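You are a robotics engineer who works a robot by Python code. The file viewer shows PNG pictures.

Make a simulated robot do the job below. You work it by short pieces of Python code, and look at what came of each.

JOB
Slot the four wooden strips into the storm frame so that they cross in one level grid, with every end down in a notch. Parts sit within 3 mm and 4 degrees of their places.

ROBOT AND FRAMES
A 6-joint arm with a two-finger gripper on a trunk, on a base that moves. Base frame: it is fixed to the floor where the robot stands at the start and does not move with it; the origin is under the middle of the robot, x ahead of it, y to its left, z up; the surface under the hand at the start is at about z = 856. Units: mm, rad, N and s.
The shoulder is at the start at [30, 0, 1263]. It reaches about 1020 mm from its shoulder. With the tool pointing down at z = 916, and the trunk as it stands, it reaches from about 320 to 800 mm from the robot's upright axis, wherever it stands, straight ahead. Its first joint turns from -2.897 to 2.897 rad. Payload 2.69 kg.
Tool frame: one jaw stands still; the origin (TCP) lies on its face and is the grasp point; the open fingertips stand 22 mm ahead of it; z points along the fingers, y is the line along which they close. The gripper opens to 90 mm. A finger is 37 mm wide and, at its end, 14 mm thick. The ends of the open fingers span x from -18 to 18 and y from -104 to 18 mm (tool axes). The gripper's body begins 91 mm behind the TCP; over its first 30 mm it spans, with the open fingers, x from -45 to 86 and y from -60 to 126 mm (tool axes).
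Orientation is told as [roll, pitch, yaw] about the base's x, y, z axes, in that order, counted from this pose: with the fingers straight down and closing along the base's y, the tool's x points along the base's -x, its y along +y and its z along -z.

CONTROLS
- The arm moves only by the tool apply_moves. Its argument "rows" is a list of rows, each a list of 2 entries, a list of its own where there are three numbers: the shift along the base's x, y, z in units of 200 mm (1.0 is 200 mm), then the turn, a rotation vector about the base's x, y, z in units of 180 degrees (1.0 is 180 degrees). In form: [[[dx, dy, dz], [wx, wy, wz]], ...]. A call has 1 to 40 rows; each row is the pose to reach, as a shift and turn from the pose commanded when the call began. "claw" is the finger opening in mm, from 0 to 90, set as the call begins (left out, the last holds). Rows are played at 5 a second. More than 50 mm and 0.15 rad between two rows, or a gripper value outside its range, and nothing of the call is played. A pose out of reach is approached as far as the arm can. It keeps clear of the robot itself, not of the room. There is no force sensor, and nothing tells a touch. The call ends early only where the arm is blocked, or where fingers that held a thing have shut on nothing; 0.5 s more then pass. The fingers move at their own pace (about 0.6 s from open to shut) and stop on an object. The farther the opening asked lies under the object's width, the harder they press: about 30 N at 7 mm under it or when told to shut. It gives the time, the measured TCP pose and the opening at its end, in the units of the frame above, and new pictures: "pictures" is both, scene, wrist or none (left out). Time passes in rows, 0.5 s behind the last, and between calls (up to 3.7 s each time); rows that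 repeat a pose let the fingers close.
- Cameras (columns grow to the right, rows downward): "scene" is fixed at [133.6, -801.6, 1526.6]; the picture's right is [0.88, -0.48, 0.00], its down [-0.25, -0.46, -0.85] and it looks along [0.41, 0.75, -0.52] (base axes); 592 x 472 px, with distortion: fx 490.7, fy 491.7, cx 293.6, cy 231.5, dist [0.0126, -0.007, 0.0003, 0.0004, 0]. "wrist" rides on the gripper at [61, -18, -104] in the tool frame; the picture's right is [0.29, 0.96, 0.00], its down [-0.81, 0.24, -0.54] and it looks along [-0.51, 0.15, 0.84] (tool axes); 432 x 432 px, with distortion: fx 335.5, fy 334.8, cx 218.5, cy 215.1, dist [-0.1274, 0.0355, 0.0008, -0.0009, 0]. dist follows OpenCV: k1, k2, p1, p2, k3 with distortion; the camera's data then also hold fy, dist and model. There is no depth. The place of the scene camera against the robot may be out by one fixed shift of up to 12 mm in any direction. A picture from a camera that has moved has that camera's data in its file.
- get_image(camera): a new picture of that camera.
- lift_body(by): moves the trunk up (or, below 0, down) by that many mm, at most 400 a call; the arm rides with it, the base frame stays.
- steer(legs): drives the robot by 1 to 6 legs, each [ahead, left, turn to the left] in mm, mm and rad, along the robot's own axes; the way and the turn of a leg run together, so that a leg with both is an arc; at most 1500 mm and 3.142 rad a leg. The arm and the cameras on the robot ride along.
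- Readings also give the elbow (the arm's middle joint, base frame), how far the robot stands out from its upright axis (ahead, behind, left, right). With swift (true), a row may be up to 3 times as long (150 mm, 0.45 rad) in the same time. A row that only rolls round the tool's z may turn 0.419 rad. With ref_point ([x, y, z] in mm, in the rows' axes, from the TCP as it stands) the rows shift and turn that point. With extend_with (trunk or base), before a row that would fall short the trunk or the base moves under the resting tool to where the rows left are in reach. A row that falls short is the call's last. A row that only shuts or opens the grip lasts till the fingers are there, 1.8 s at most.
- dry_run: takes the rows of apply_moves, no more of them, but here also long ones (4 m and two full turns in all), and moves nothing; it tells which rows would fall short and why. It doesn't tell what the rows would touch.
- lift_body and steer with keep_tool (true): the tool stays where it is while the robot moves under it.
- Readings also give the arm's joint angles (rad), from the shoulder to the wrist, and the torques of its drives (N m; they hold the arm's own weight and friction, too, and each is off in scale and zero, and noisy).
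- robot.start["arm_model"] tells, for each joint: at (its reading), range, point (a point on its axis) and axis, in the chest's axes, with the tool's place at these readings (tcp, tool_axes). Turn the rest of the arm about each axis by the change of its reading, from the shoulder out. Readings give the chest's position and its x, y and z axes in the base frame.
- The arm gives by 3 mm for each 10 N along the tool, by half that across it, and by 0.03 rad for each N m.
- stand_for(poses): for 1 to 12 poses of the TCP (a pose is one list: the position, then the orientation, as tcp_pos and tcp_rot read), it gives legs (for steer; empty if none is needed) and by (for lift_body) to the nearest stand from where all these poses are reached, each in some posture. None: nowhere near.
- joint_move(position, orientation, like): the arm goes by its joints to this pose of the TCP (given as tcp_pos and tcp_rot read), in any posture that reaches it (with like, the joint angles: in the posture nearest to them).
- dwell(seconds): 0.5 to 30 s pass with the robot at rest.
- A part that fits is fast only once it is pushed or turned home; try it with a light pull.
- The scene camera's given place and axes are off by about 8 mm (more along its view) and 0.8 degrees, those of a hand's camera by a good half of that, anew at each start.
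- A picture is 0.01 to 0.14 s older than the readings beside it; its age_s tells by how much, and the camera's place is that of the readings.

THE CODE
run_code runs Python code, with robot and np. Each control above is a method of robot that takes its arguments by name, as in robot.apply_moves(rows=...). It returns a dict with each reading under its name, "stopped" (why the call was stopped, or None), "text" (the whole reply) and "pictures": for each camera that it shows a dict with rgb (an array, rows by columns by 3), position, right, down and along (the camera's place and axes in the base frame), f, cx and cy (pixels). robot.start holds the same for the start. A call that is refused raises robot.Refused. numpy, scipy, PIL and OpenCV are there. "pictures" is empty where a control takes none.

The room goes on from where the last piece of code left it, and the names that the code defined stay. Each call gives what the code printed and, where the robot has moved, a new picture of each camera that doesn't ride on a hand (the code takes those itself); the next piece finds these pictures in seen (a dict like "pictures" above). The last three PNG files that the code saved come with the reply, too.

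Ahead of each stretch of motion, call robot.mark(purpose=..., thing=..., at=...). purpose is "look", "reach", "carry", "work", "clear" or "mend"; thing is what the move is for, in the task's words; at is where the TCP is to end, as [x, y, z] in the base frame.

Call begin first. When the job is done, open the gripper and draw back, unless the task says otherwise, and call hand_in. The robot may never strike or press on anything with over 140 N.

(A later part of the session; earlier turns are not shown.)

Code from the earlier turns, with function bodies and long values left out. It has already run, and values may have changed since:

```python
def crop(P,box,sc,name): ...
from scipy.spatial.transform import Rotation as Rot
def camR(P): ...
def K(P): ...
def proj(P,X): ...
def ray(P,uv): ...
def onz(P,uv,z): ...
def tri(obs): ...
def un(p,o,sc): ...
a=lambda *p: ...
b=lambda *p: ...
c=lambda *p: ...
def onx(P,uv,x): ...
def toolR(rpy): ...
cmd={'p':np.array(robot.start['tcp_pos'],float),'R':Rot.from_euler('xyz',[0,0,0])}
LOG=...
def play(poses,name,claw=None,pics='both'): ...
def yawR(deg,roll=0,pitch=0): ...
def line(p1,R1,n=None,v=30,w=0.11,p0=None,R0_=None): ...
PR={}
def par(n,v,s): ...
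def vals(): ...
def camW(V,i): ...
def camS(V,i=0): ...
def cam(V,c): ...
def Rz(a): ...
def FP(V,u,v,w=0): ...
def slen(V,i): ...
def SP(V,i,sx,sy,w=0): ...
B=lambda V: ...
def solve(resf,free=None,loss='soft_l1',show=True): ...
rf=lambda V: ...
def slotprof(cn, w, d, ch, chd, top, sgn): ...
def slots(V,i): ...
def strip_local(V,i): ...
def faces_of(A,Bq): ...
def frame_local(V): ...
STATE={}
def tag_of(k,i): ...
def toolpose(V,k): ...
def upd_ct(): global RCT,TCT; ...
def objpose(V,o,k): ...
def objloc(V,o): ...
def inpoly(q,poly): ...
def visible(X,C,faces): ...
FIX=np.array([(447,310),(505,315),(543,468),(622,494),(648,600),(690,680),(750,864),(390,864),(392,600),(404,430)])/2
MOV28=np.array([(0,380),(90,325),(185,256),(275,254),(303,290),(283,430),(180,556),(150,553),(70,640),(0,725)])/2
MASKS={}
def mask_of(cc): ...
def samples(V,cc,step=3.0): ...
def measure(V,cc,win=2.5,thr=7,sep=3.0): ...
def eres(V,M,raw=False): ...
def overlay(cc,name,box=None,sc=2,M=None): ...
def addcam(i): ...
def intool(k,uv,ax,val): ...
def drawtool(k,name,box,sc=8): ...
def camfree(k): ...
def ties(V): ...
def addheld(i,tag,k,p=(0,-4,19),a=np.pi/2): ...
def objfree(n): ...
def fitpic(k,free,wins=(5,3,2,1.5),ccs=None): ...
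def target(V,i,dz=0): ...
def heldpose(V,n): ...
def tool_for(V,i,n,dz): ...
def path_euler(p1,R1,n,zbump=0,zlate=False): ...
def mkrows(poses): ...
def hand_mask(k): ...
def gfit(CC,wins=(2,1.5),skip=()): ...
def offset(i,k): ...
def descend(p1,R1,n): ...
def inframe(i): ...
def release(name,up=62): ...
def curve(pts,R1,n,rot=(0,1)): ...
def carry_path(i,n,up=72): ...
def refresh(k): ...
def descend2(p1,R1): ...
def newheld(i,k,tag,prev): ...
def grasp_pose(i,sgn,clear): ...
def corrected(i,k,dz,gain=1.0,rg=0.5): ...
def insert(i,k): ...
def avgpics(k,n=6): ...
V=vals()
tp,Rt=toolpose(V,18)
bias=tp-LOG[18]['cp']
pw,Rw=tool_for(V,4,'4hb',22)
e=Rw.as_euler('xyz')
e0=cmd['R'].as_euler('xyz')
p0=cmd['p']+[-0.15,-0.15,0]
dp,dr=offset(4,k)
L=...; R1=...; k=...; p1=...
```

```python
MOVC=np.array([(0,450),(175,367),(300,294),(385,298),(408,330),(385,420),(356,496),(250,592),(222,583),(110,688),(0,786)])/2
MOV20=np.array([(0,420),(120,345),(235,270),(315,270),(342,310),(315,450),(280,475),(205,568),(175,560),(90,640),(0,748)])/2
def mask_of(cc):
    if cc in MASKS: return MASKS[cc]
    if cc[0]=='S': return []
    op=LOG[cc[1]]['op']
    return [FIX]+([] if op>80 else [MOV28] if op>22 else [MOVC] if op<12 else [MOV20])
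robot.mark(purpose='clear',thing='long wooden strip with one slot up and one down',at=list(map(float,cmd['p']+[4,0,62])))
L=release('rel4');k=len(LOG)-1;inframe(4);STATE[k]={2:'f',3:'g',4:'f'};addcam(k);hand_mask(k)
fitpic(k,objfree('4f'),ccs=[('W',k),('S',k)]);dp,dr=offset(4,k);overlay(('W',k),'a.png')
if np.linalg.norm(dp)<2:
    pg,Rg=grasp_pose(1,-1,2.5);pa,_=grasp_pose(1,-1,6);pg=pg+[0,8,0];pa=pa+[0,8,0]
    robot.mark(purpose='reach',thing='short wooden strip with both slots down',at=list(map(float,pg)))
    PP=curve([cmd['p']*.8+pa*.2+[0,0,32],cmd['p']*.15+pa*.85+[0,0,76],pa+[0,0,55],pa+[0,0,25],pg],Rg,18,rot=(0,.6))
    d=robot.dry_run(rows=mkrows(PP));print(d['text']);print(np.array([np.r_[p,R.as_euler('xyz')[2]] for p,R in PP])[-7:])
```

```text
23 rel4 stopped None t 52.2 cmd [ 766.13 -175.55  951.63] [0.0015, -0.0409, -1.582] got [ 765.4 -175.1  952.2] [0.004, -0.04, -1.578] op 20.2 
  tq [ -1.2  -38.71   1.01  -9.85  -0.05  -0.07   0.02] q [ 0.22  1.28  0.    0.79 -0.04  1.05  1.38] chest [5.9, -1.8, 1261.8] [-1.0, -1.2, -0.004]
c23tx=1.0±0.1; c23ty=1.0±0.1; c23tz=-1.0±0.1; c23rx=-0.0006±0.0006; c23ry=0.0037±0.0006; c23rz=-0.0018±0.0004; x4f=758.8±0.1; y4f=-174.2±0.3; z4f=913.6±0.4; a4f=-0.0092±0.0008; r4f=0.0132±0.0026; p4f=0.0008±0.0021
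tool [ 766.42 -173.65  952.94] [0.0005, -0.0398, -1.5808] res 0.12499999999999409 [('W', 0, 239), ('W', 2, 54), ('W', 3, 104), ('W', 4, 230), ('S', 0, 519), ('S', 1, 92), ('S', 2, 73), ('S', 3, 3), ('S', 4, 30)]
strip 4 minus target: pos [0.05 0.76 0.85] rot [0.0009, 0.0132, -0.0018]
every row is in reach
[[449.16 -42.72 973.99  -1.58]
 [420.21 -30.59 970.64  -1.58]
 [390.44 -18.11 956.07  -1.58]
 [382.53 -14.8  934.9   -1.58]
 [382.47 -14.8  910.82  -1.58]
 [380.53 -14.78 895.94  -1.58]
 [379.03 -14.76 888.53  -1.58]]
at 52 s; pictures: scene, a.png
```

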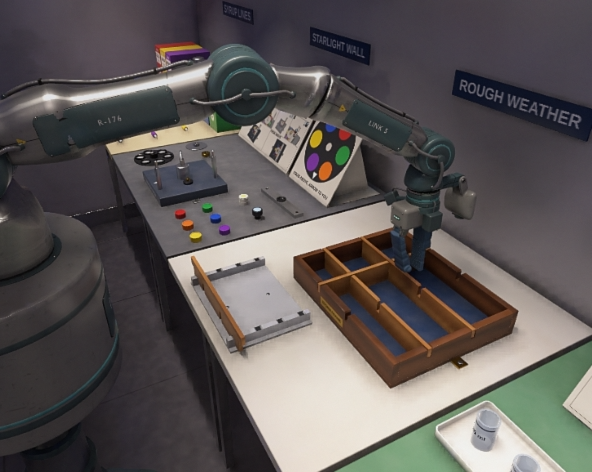

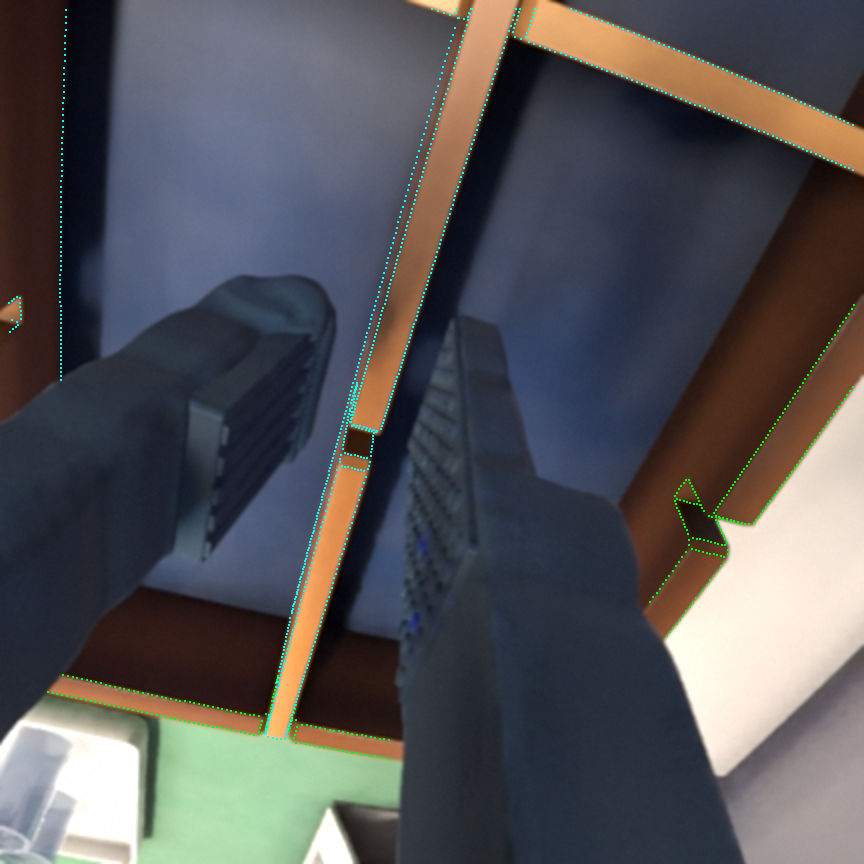

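```python
L=play(PP,'down1');k=len(LOG)-1;STATE[k]={2:'f',3:'g',4:'f'};addcam(k);hand_mask(k);fitpic(k,[])
V=vals();tp,Rt=toolpose(V,k);p,R=objpose(V,1,k);print('strip in tool',Rt.T@(p-tp))
overlay(('W',k),'b.png')
fitpic(k,objfree('2f')+objfree('3g')+objfree('4f'),wins=(2,1.5),ccs=[('W',k),('S',k),('W',23),('W',9)])
for i in (2,3,4):offset(i,k)
crop(L['S'],(170,190,530,400),3,'c.png')
```

```text
24 down1 stopped None t 56.9 cmd [379.03 -14.76 888.53] [0.0, 0.0, -1.5809] got [377.6 -15.4 889.7] [-0.001, -0.001, -1.58] op 20.2 
  tq [ -0.39 -23.59   0.55  -1.35  -0.06  -0.04   0.11] q [ 0.04  0.83  0.    2.37  0.02 -0.06  1.51] chest [4.8, 0.7, 1261.2] [-1.0, -1.2, -0.004]
c24tx=0.4±0.1; c24ty=-0.4±0.6; c24tz=0.6±0.3; c24rx=-0.0011±0.0013; c24ry=-0.0020±0.0008; c24rz=0.0014±0.0004
tool [378.92 -14.19 890.43] [0.0028, -0.0014, -1.5804] res 0.12754805897090338 [('W', 0, 22), ('W', 1, 328)]
strip in tool [ -7.99  -5.35 -18.51]
c24tx=0.4±0.1; c24ty=-0.4±0.6; c24tz=0.6±0.3; c24rx=-0.0011±0.0013; c24ry=-0.0020±0.0008; c24rz=0.0014±0.0004; x2f=653.2±0.0; y2f=-174.0±0.0; z2f=912.9±0.1; a2f=3.1344±0.0006; r2f=0.0057±0.0015; p2f=0.0002±0.0009; x3g=724.5±0.1; y3g=-105.5±0.1; z3g=913.6±0.8; a3g=-1.5797±0.0014; r3g=0.0009±0.0185; p3g=0.0013±0.0058; x4f=758.8±0.0; y4f=-174.2±0.3; z4f=913.6±0.4; a4f=-0.0091±0.0007; r4f=0.0141±0.0025; p4f=0.0005±0.0017
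tool [378.92 -14.2  890.43] [0.0028, -0.0014, -1.5804] res 0.1250000000000221 [('W', 0, 22), ('W', 1, 328), ('S', 0, 586), ('S', 1, 42), ('S', 2, 78), ('S', 3, 13), ('S', 4, 36), ('W', 0, 239), ('W', 2, 54), ('W', 3, 104), ('W', 4, 234), ('W', 0, 299), ('W', 1, 22), ('W', 2, 304), ('W', 3, 77), ('W', 4, 115)]
strip 2 minus target: pos [0.25 0.1  0.13] rot [-0.0002, -0.0057, 0.0002]
strip 3 minus target: pos [0.51 0.16 0.75] rot [0.0009, -0.0013, -0.0015]
strip 4 minus target: pos [0.05 0.74 0.81] rot [0.0006, 0.0141, -0.0018]
at 57 s; pictures: scene, b.png, c.png
```

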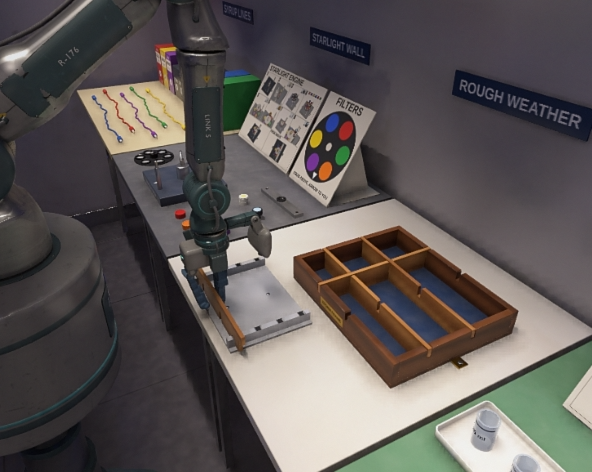

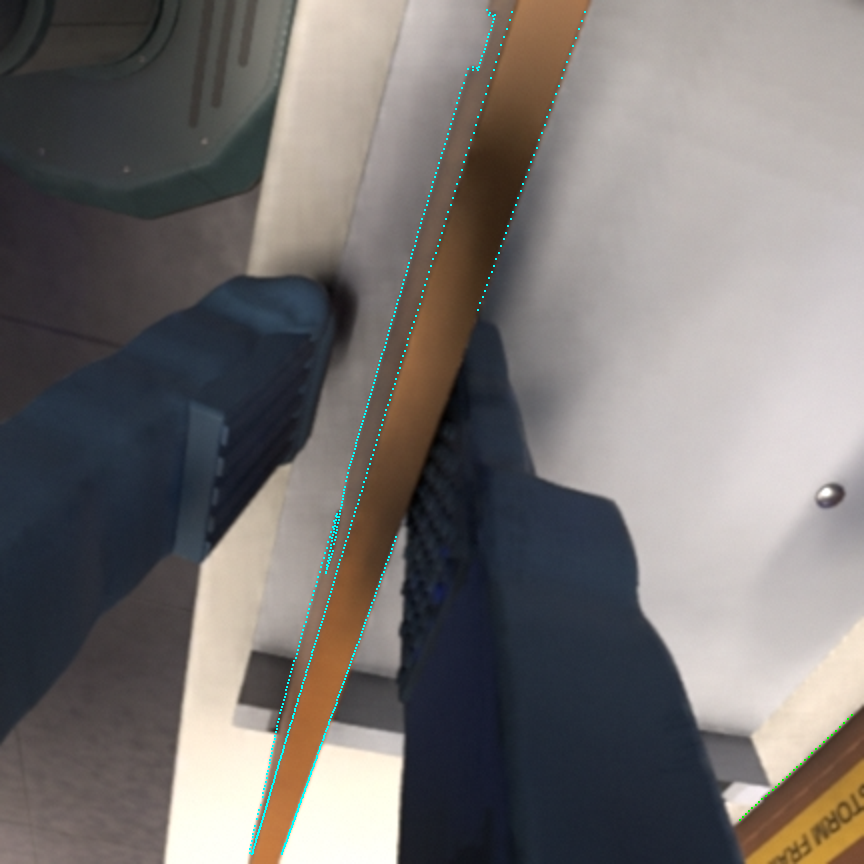

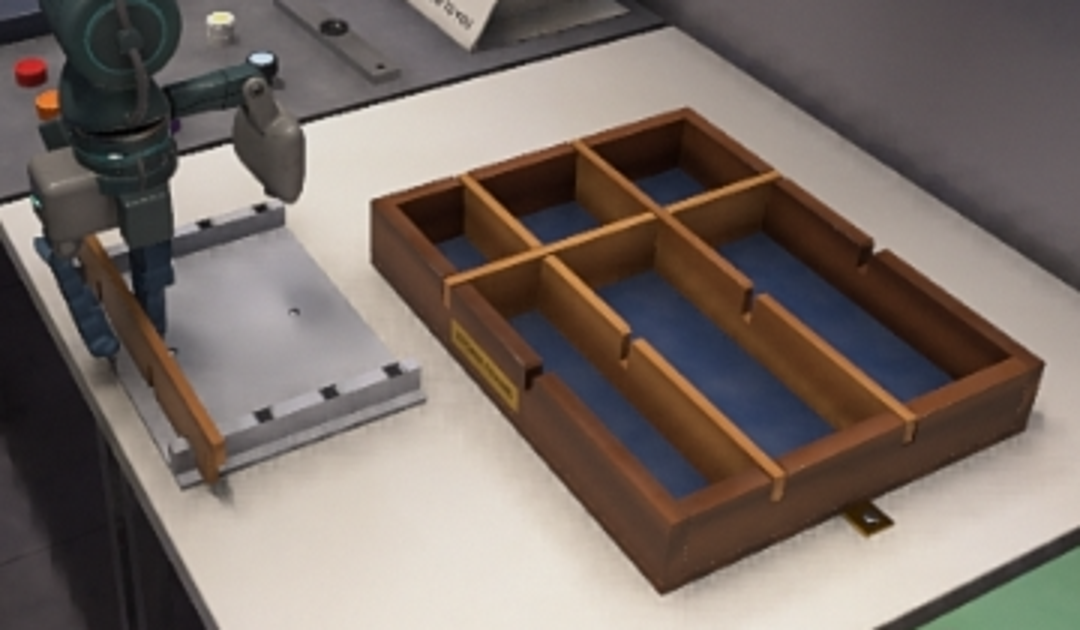

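```python
L=play([(cmd['p']+[-1.7,0,0],cmd['R'])]*3,'grip1',claw=0);STATE[len(LOG)-1]={2:'f',3:'g',4:'f'}
addheld(1,'h',0,p=(8.0,-3.3,18.6),a=np.pi/2);PR['x1h'][2]=0.7;PR['z1h'][2]=0.6
if 5<L['op']<10:
    PP=carry_path(1,15);d=robot.dry_run(rows=mkrows(PP));print(d['text'],PP[-1][0],PP[-1][1].as_euler('xyz'))
    if 'every row' in d['text']:
        robot.mark(purpose='carry',thing='short wooden strip with both slots down',at=list(map(float,PP[-1][0]-[0,0,60])))
        L=play(PP,'hover1');k=len(LOG)-1;STATE[k]={2:'f',3:'g',4:'f',1:'h'};addcam(k);avgpics(k,4);hand_mask(k)
        fitpic(k,objfree('1h'),wins=(6,4,2,1.5),ccs=[('W',k),('S',k)]);offset(1,k)
        overlay(('W',k),'b.png');overlay(('S',k),'c.png',(290,220,530,400),5)
```

```text
25 grip1 stopped None t 57.6 cmd [377.33 -14.76 888.53] [0.0, 0.0, -1.5809] got [376.7 -14.8 890.2] [-0.003, -0.001, -1.58] op 8.0 
  tq [ -1.64 -24.27   1.21  -1.15  -0.09  -0.12   0.09] q [ 0.04  0.83  0.    2.37  0.02 -0.07  1.51] chest [4.8, 0.8, 1261.2] [-1.0, -1.2, -0.004]
every row is in reach [ 715.05 -208.73  952.8 ] [ 0.    0.   -0.01]
26 hover1 stopped None t 62.4 cmd [ 715.05 -208.73  952.8 ] [0.0, 0.0, -0.0094] got [ 714.6 -209.5  954.3] [0.001, 0.001, -0.011] op 8.0 
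  tq [ -1.8  -37.14   0.88  -9.83  -0.01  -0.05   0.11] q [ 0.3   1.16  0.    1.06 -0.    0.92 -0.28] chest [5.0, -1.7, 1261.9] [-1.0, -1.2, -0.004]
cam moved [0. 0. 0.] [0.0, 0.0, 0.0]
c26tx=-0.4±0.1; c26ty=0.2±0.1; c26tz=1.1±0.1; c26rx=0.0013±0.0004; c26ry=0.0028±0.0006; c26rz=0.0006±0.0004; x1h=7.6±0.3; y1h=-3.2±0.1; z1h=18.0±0.2; a1h=1.5707±0.0005; r1h=0.0046±0.0013; p1h=-0.0026±0.0025
tool [ 715.02 -208.18  955.39] [0.0007, 0.0041, -0.0126] res 0.12500000000000566 [('W', 0, 105), ('W', 1, 291), ('W', 2, 136), ('W', 3, 114), ('W', 4, 91), ('S', 0, 455), ('S', 1, 52), ('S', 2, 62), ('S', 3, 2), ('S', 4, 14)]
strip 1 minus target: pos [-0.59  0.02 60.6 ] rot [-0.0039, 0.0016, -0.0053]
at 62 s; pictures: scene, b.png, c.png
```

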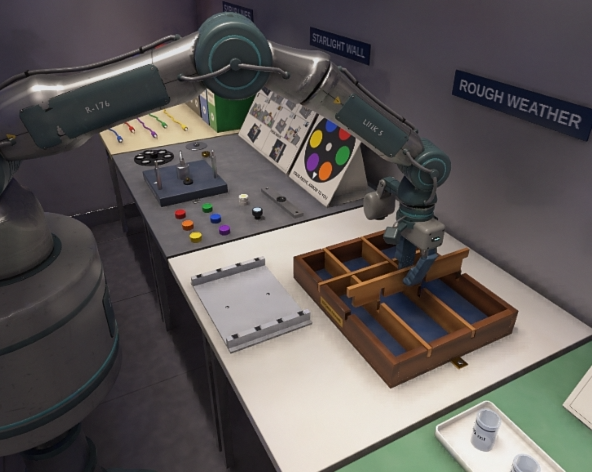

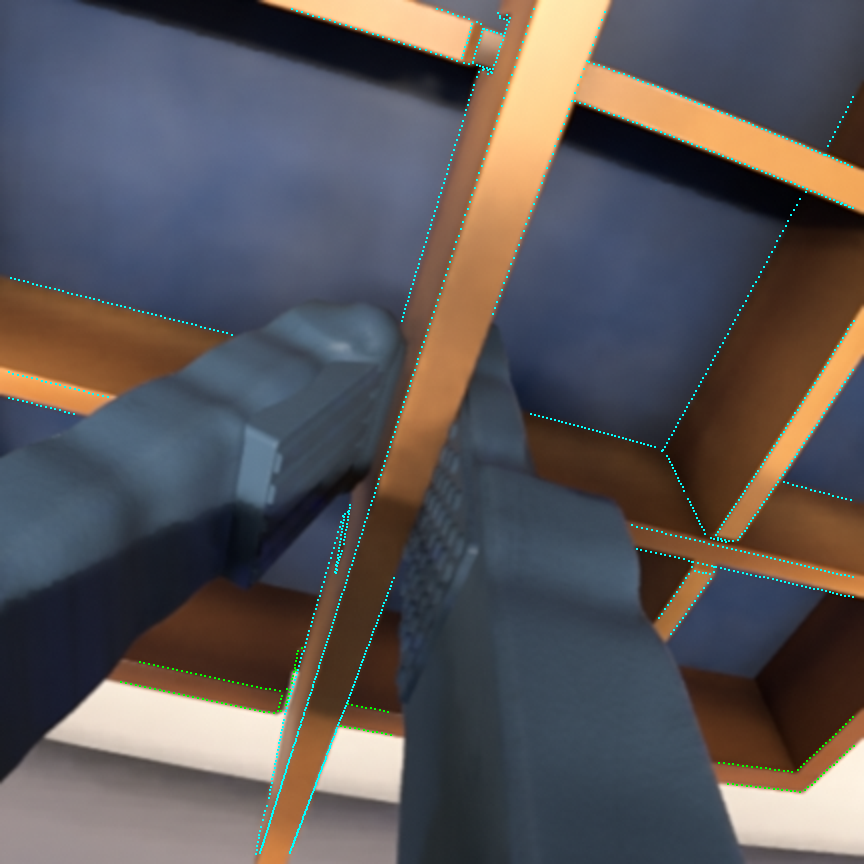

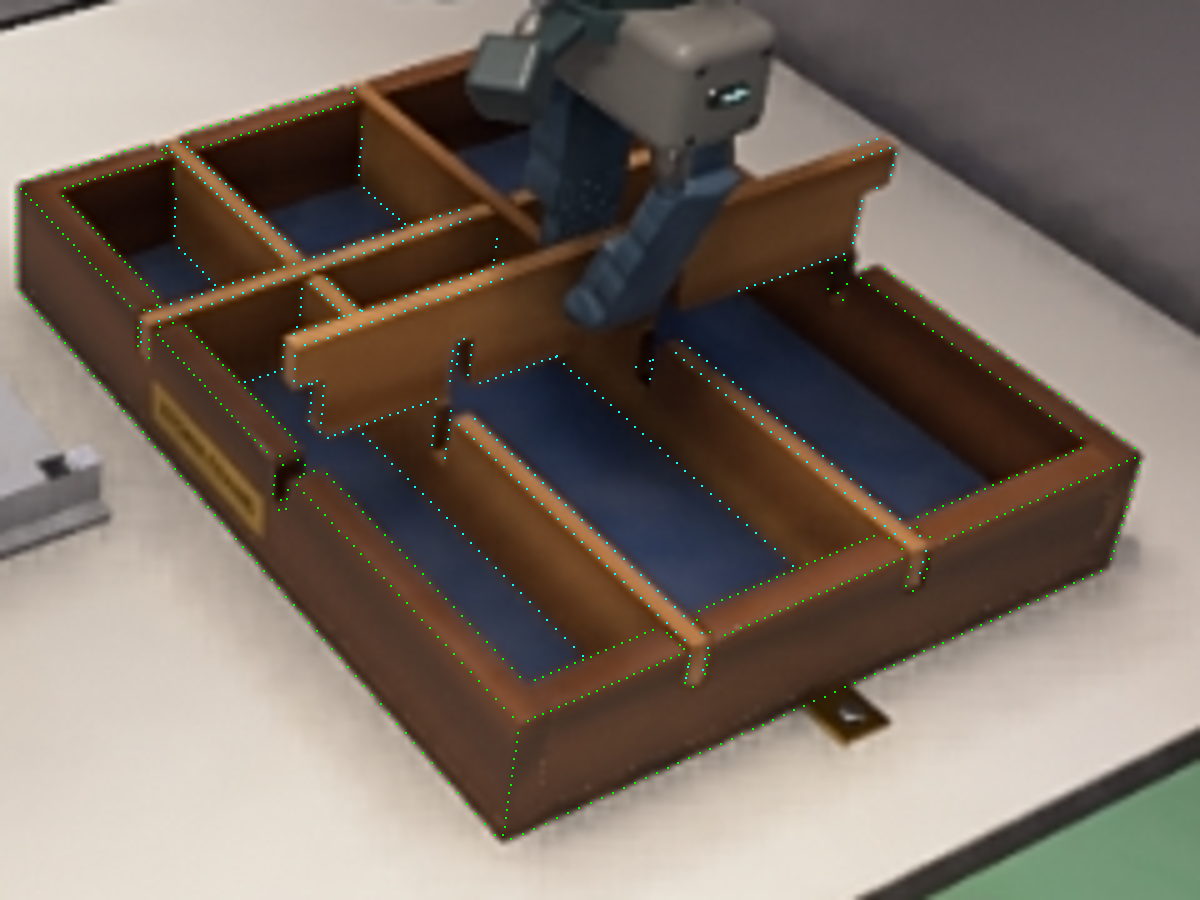

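```python
def newheld1(k,tag,prev):
    newheld(1,k,tag,prev);PR['x1'+tag][2]=0.3;PR['z1'+tag][2]=0.5;addcam(k);avgpics(k,3);hand_mask(k)
    fitpic(k,objfree('1'+tag),ccs=[('W',k),('S',k)]);return offset(1,k)
p1,R1=corrected(1,26,34,gain=0.8,rg=0.5)
L=play(descend(p1,R1,5),'pre1');k=len(LOG)-1;dp,dr=newheld1(k,'ha','h')
if abs(dp[2]-34)<1.5 and np.abs(dp[:2]).max()<1.3 and np.abs(dr).max()<0.012:
    p1,R1=corrected(1,k,15,gain=0.7,rg=0.4)
    L=play(descend(p1,R1,6),'enter1');k=len(LOG)-1;dp,dr=newheld1(k,'hb','ha')
overlay(('W',k),'b.png');crop(LOG[k]['S'],(290,220,530,400),5,'c.png')
```

```text
27 pre1 stopped None t 63.8 cmd [ 715.53 -208.73  926.2 ] [0.0019, -0.0008, -0.0051] got [ 715.3 -208.8  927.3] [0.001, 0.002, -0.004] op 8.0 
  tq [ -1.   -38.17   0.96  -9.23   0.04  -0.17   0.06] q [ 0.3   1.21  0.    1.03  0.    0.9  -0.29] chest [5.2, -1.7, 1261.9] [-1.0, -1.2, -0.004]
cam moved [0. 0. 0.] [0.0, 0.0, 0.0]
c27tx=1.0±0.1; c27ty=0.2±0.1; c27tz=0.7±0.1; c27rx=0.0009±0.0004; c27ry=0.0029±0.0007; c27rz=0.0001±0.0005; x1ha=7.7±0.3; y1ha=-3.2±0.1; z1ha=18.2±0.3; a1ha=1.5712±0.0005; r1ha=0.0046±0.0013; p1ha=-0.0024±0.0030
tool [ 715.54 -208.38  928.39] [0.0019, 0.0064, -0.0032] res 0.12500000000000933 [('W', 0, 109), ('W', 1, 291), ('W', 2, 121), ('W', 3, 77), ('W', 4, 64), ('S', 0, 444), ('S', 1, 34), ('S', 2, 59), ('S', 3, 2), ('S', 4, 8)]
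strip 1 minus target: pos [ 0.16 -0.14 33.73] rot [-0.0026, 0.004, 0.0047]
28 enter1 stopped None t 65.7 cmd [ 715.48 -208.57  907.45] [0.003, -0.0024, -0.0084] got [ 714.4 -209.5  908.9] [0.005, -0.003, -0.007] op 8.0 
  tq [ -1.6  -38.13   0.78  -9.51  -0.01  -0.01   0.08] q [ 0.3   1.24  0.    1.02  0.01  0.88 -0.29] chest [5.0, -1.7, 1261.9] [-1.0, -1.2, -0.004]
cam moved [ 0.3  0.1 -0.1] [-0.0004, 0.0006, 0.0]
c28tx=0.4±0.1; c28ty=0.4±0.1; c28tz=0.8±0.1; c28rx=0.0019±0.0006; c28ry=0.0042±0.0007; c28rz=-0.0027±0.0004; x1hb=7.7±0.3; y1hb=-3.2±0.1; z1hb=18.3±0.3; a1hb=1.5697±0.0005; r1hb=0.0048±0.0014; p1hb=-0.0073±0.0036
tool [ 715.49 -208.2   909.75] [0.007, 0.0046, -0.0094] res 0.1250000000000055 [('W', 0, 83), ('W', 1, 265), ('W', 2, 123), ('W', 3, 68), ('W', 4, 83), ('S', 0, 440), ('S', 1, 25), ('S', 2, 62), ('S', 3, 2), ('S', 4, 6)]
strip 1 minus target: pos [ 0.05 -0.11 15.17] rot [0.0022, -0.0027, -0.0032]
at 66 s; pictures: scene, b.png, c.png
```

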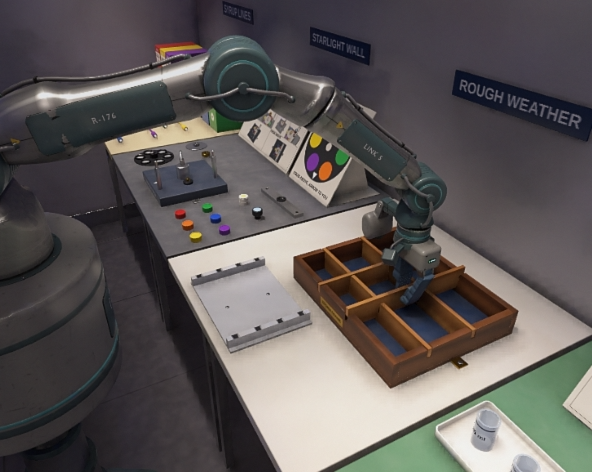

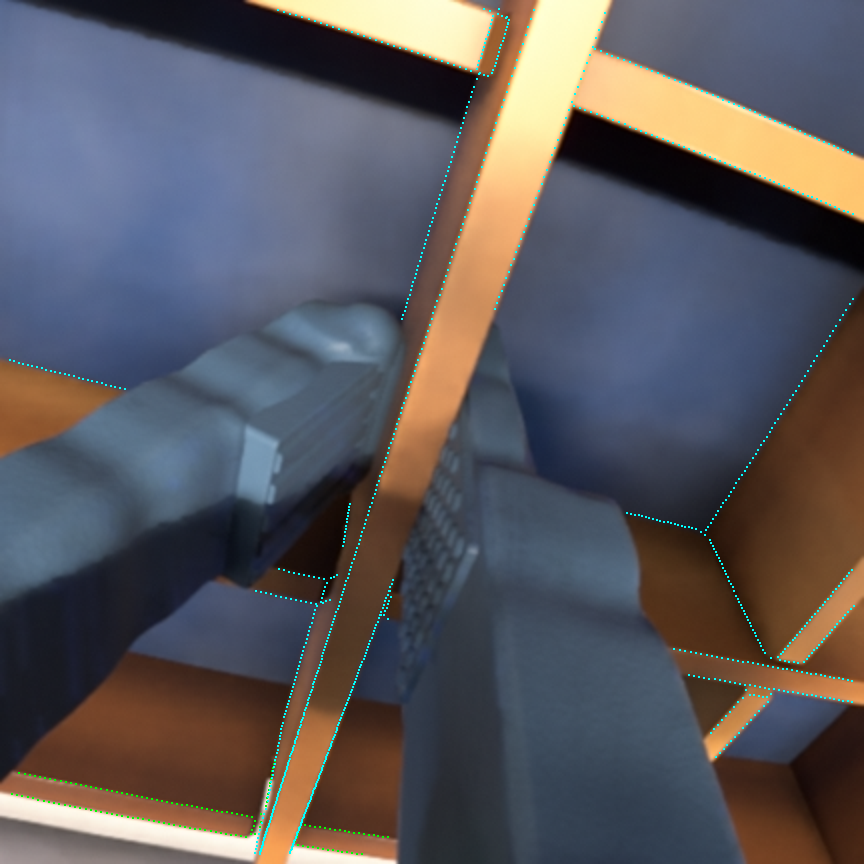

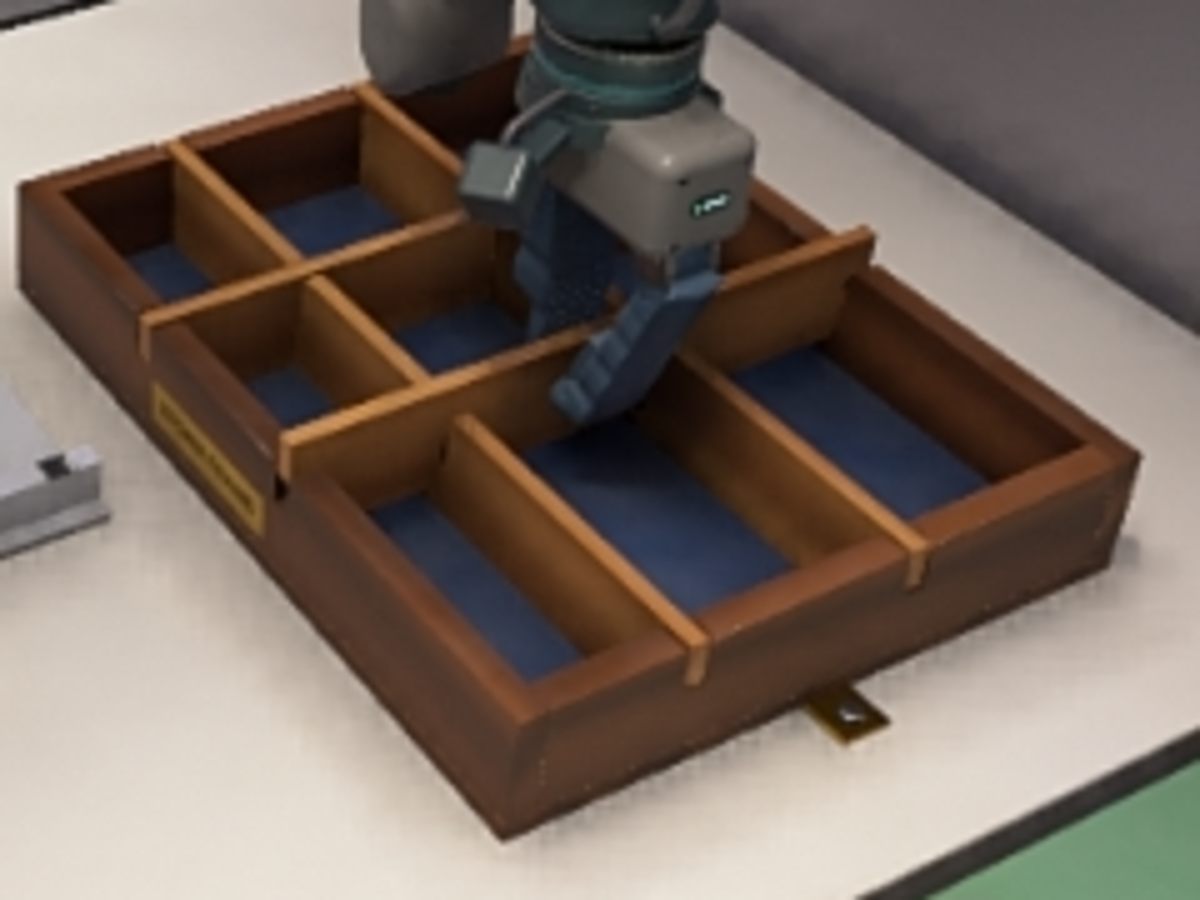

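```python
p1,R1=corrected(1,28,-3.0,gain=0.4,rg=0.3)
L=play(descend(p1,R1,5),'home1');k=len(LOG)-1;dp,dr=newheld1(k,'hc','hb')
overlay(('W',k),'b.png');crop(LOG[k]['S'],(290,220,530,400),5,'c.png')
```

```text
29 home1 stopped None t 66.9 cmd [ 715.44 -208.56  889.29] [0.0023, -0.0015, -0.0071] got [ 714.7 -207.9  895. ] [0.002, 0.002, -0.007] op 8.0 
  tq [  0.38 -32.98   1.    -8.36  -0.11   0.03   0.06] q [ 0.3   1.27  0.    1.    0.    0.87 -0.29] chest [4.5, -1.4, 1262.0] [-1.0, -1.2, -0.004]
cam moved [0. 0. 0.] [0.0, 0.0, 0.0]
c29tx=0.1±0.1; c29ty=1.0±0.0; c29tz=0.2±0.1; c29rx=0.0023±0.0005; c29ry=0.0022±0.0008; c29rz=-0.0016±0.0004; x1hc=7.7±0.3; y1hc=-3.2±0.1; z1hc=18.7±0.3; a1hc=1.5699±0.0006; r1hc=0.0034±0.0015; p1hc=-0.0057±0.0042
tool [ 715.93 -208.12  894.95] [0.0062, 0.0021, -0.0082] res 0.12499999999999781 [('W', 0, 30), ('W', 1, 264), ('W', 2, 152), ('W', 3, 56), ('W', 4, 75), ('S', 0, 436), ('S', 1, 8), ('S', 2, 70), ('S', 3, 1), ('S', 4, 6)]
strip 1 minus target: pos [ 0.41 -0.05  0.77] rot [0.0028, -0.0036, -0.0017]
at 67 s; pictures: scene, b.png, c.png
```

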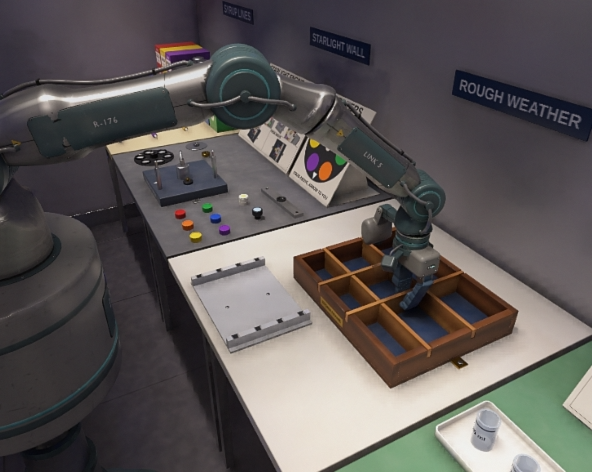

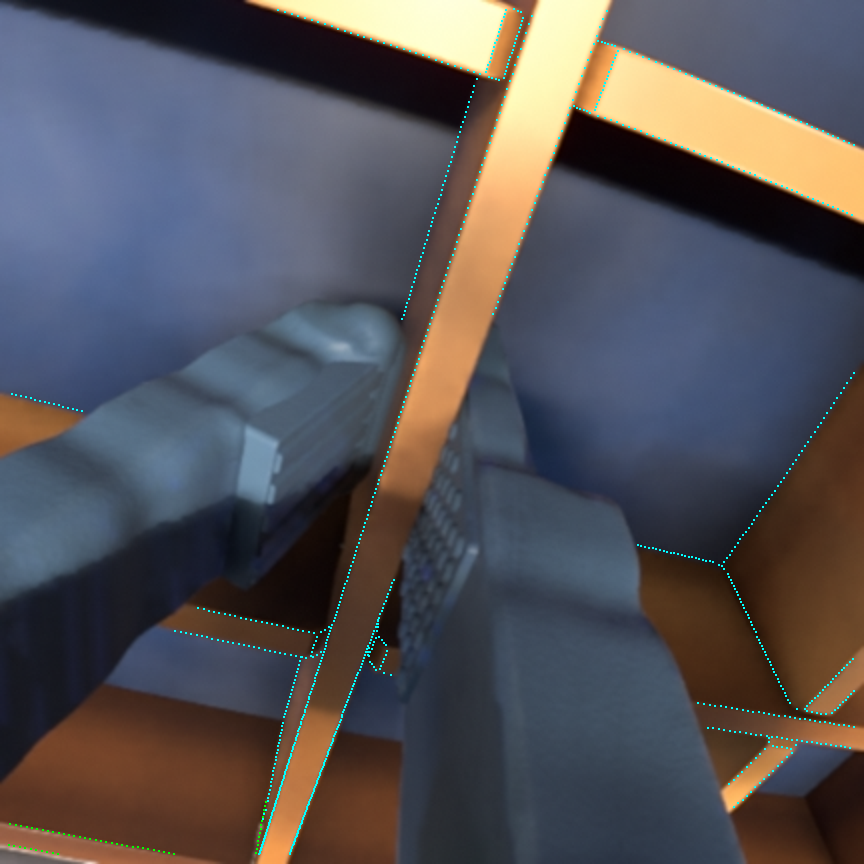

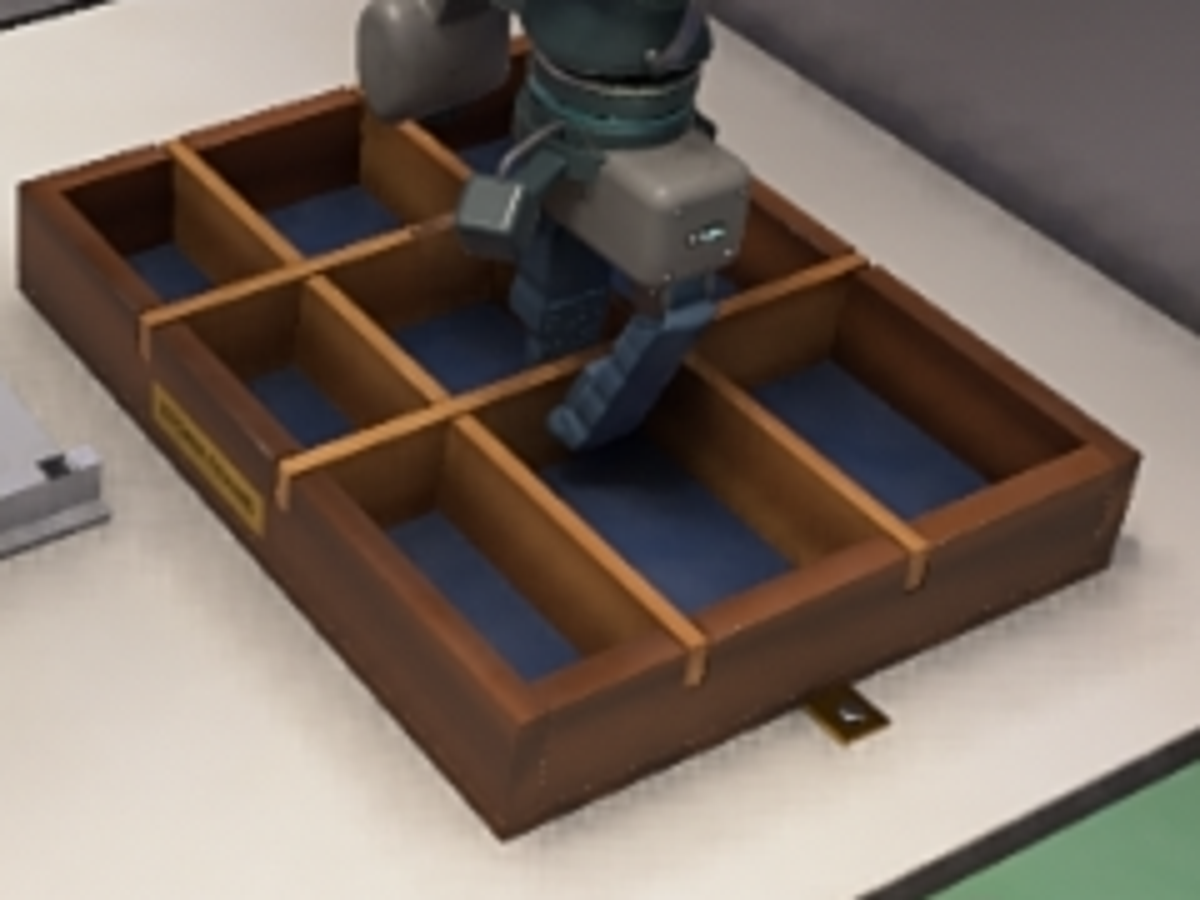

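```python
pe=np.array([610,-170,1115.]);robot.mark(purpose='clear',thing='the grid of wooden strips in the storm frame',at=list(pe))
ty=cmd['R'].apply([0,1,0]);p=cmd['p'];R=cmd['R'];Z=np.array([0,0,1.])
pts=[p+Z*2,p+Z*3,p+Z*3,p+Z*3.5+ty,p+Z*8+ty*4,p+Z*26+ty*5,p+Z*55+ty*6]
q=pts[-1]
pts+=[np.r_[(q+(pe-q)*a_)[:2],(q+(pe-q)*b_)[2]] for a_,b_ in ((.06,.22),(.25,.44),(.5,.64),(.75,.82),(.93,.95),(1,1))]
L=play([(x,R) for x in pts],'clear',claw=45);k=len(LOG)-1;inframe(1);STATE[k]={1:'f',2:'f',3:'g',4:'f'};addcam(k);avgpics(k,4);hand_mask(k)
fitpic(k,objfree('1f')+objfree('2f')+objfree('3g')+objfree('4f'),wins=(3,2,1.5),ccs=[('W',k),('S',k)])
for i in (1,2,3,4):offset(i,k)
crop(LOG[k]['W'],(0,0,432,432),2,'b.png');crop(LOG[k]['S'],(290,220,530,400),5,'c.png')
```

```text
30 clear stopped None t 70.1 cmd [ 610. -170. 1115.] [0.0023, -0.0015, -0.0071] got [ 609.3 -169.3 1116.1] [0.004, 0.002, -0.007] op 44.7 
  tq [ -0.61 -30.48   0.9   -8.83   0.09   0.01   0.04] q [ 0.29  0.66  0.    1.58  0.01  0.9  -0.28] chest [4.4, -2.0, 1263.3] [-1.0, -1.2, -0.004]
cam moved [0. 0. 0.] [0.0, 0.0, 0.0]
c30tx=0.0±0.2; c30ty=0.7±0.3; c30tz=0.4±0.2; c30rx=0.0019±0.0009; c30ry=0.0004±0.0007; c30rz=0.0005±0.0004; x1f=722.8±1.1; y1f=-212.0±0.2; z1f=913.5±1.1; a1f=1.5603±0.0013; r1f=0.0028±0.0234; p1f=0.0005±0.0038; x2f=652.5±0.2; y2f=-175.0±0.4; z2f=913.6±0.3; a2f=3.1343±0.0012; r2f=0.0010±0.0035; p2f=-0.0039±0.0031; x3g=723.9±1.0; y3g=-105.1±0.7; z3g=912.2±1.9; a3g=-1.5776±0.0047; r3g=0.0005±0.0254; p3g=-0.0011±0.0097; x4f=758.1±0.9; y4f=-175.4±1.0; z4f=913.7±1.3; a4f=-0.0055±0.0044; r4f=-0.0032±0.0067; p4f=0.0012±0.0061
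tool [ 610.29 -169.23 1116.39] [0.0051, 0.0017, -0.0065] res 0.1249999999999912 [('W', 0, 473), ('W', 1, 57), ('W', 2, 273), ('W', 3, 47), ('W', 4, 56), ('S', 0, 535), ('S', 1, 19), ('S', 2, 66), ('S', 3, 4), ('S', 4, 22)]
strip 1 minus target: pos [-0.43 -0.53  0.72] rot [-0.0028, 0.0005, -0.0031]
strip 2 minus target: pos [-0.39 -0.89  0.83] rot [0.0039, -0.001, 0.0001]
strip 3 minus target: pos [-0.06  0.56 -0.57] rot [0.0005, 0.0011, 0.0006]
strip 4 minus target: pos [-0.7  -0.48  0.92] rot [0.0012, -0.0032, 0.0019]
at 70 s; pictures: scene, b.png, c.png
```

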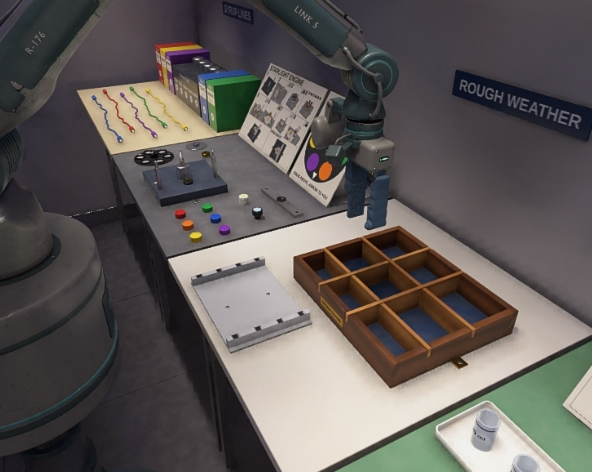

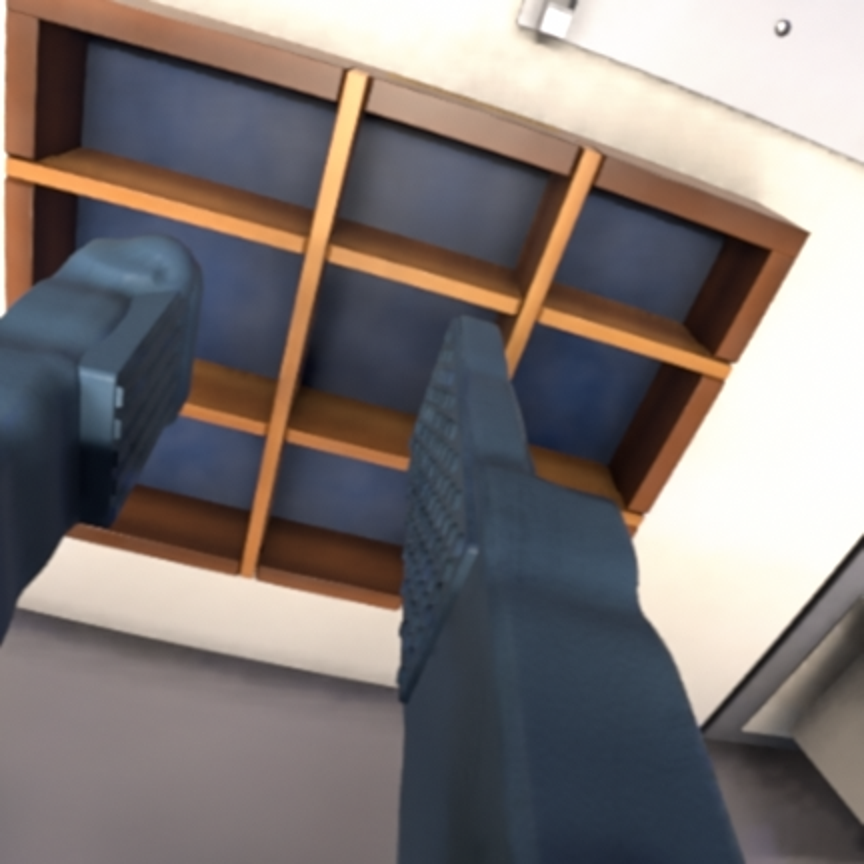

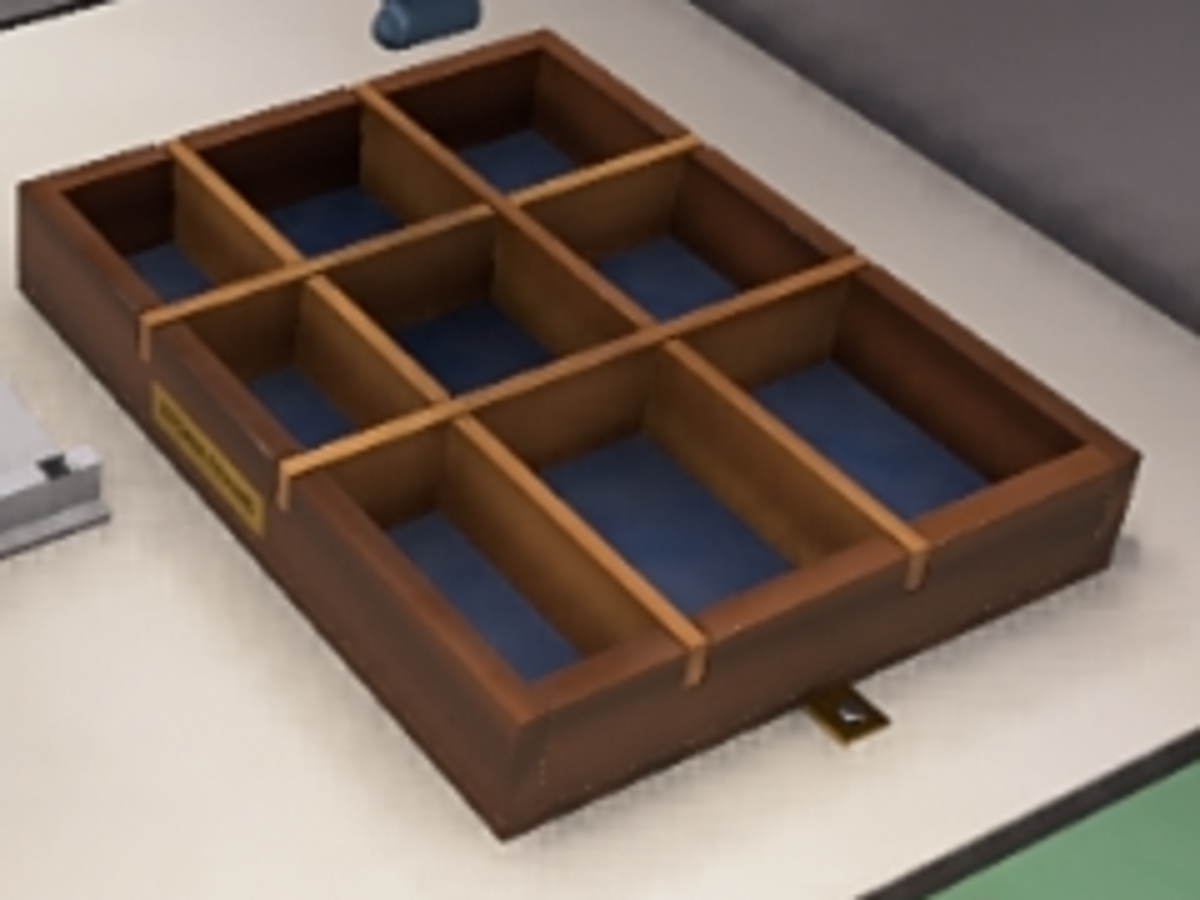

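Request:
hand_in()

```text
Handed in.
```

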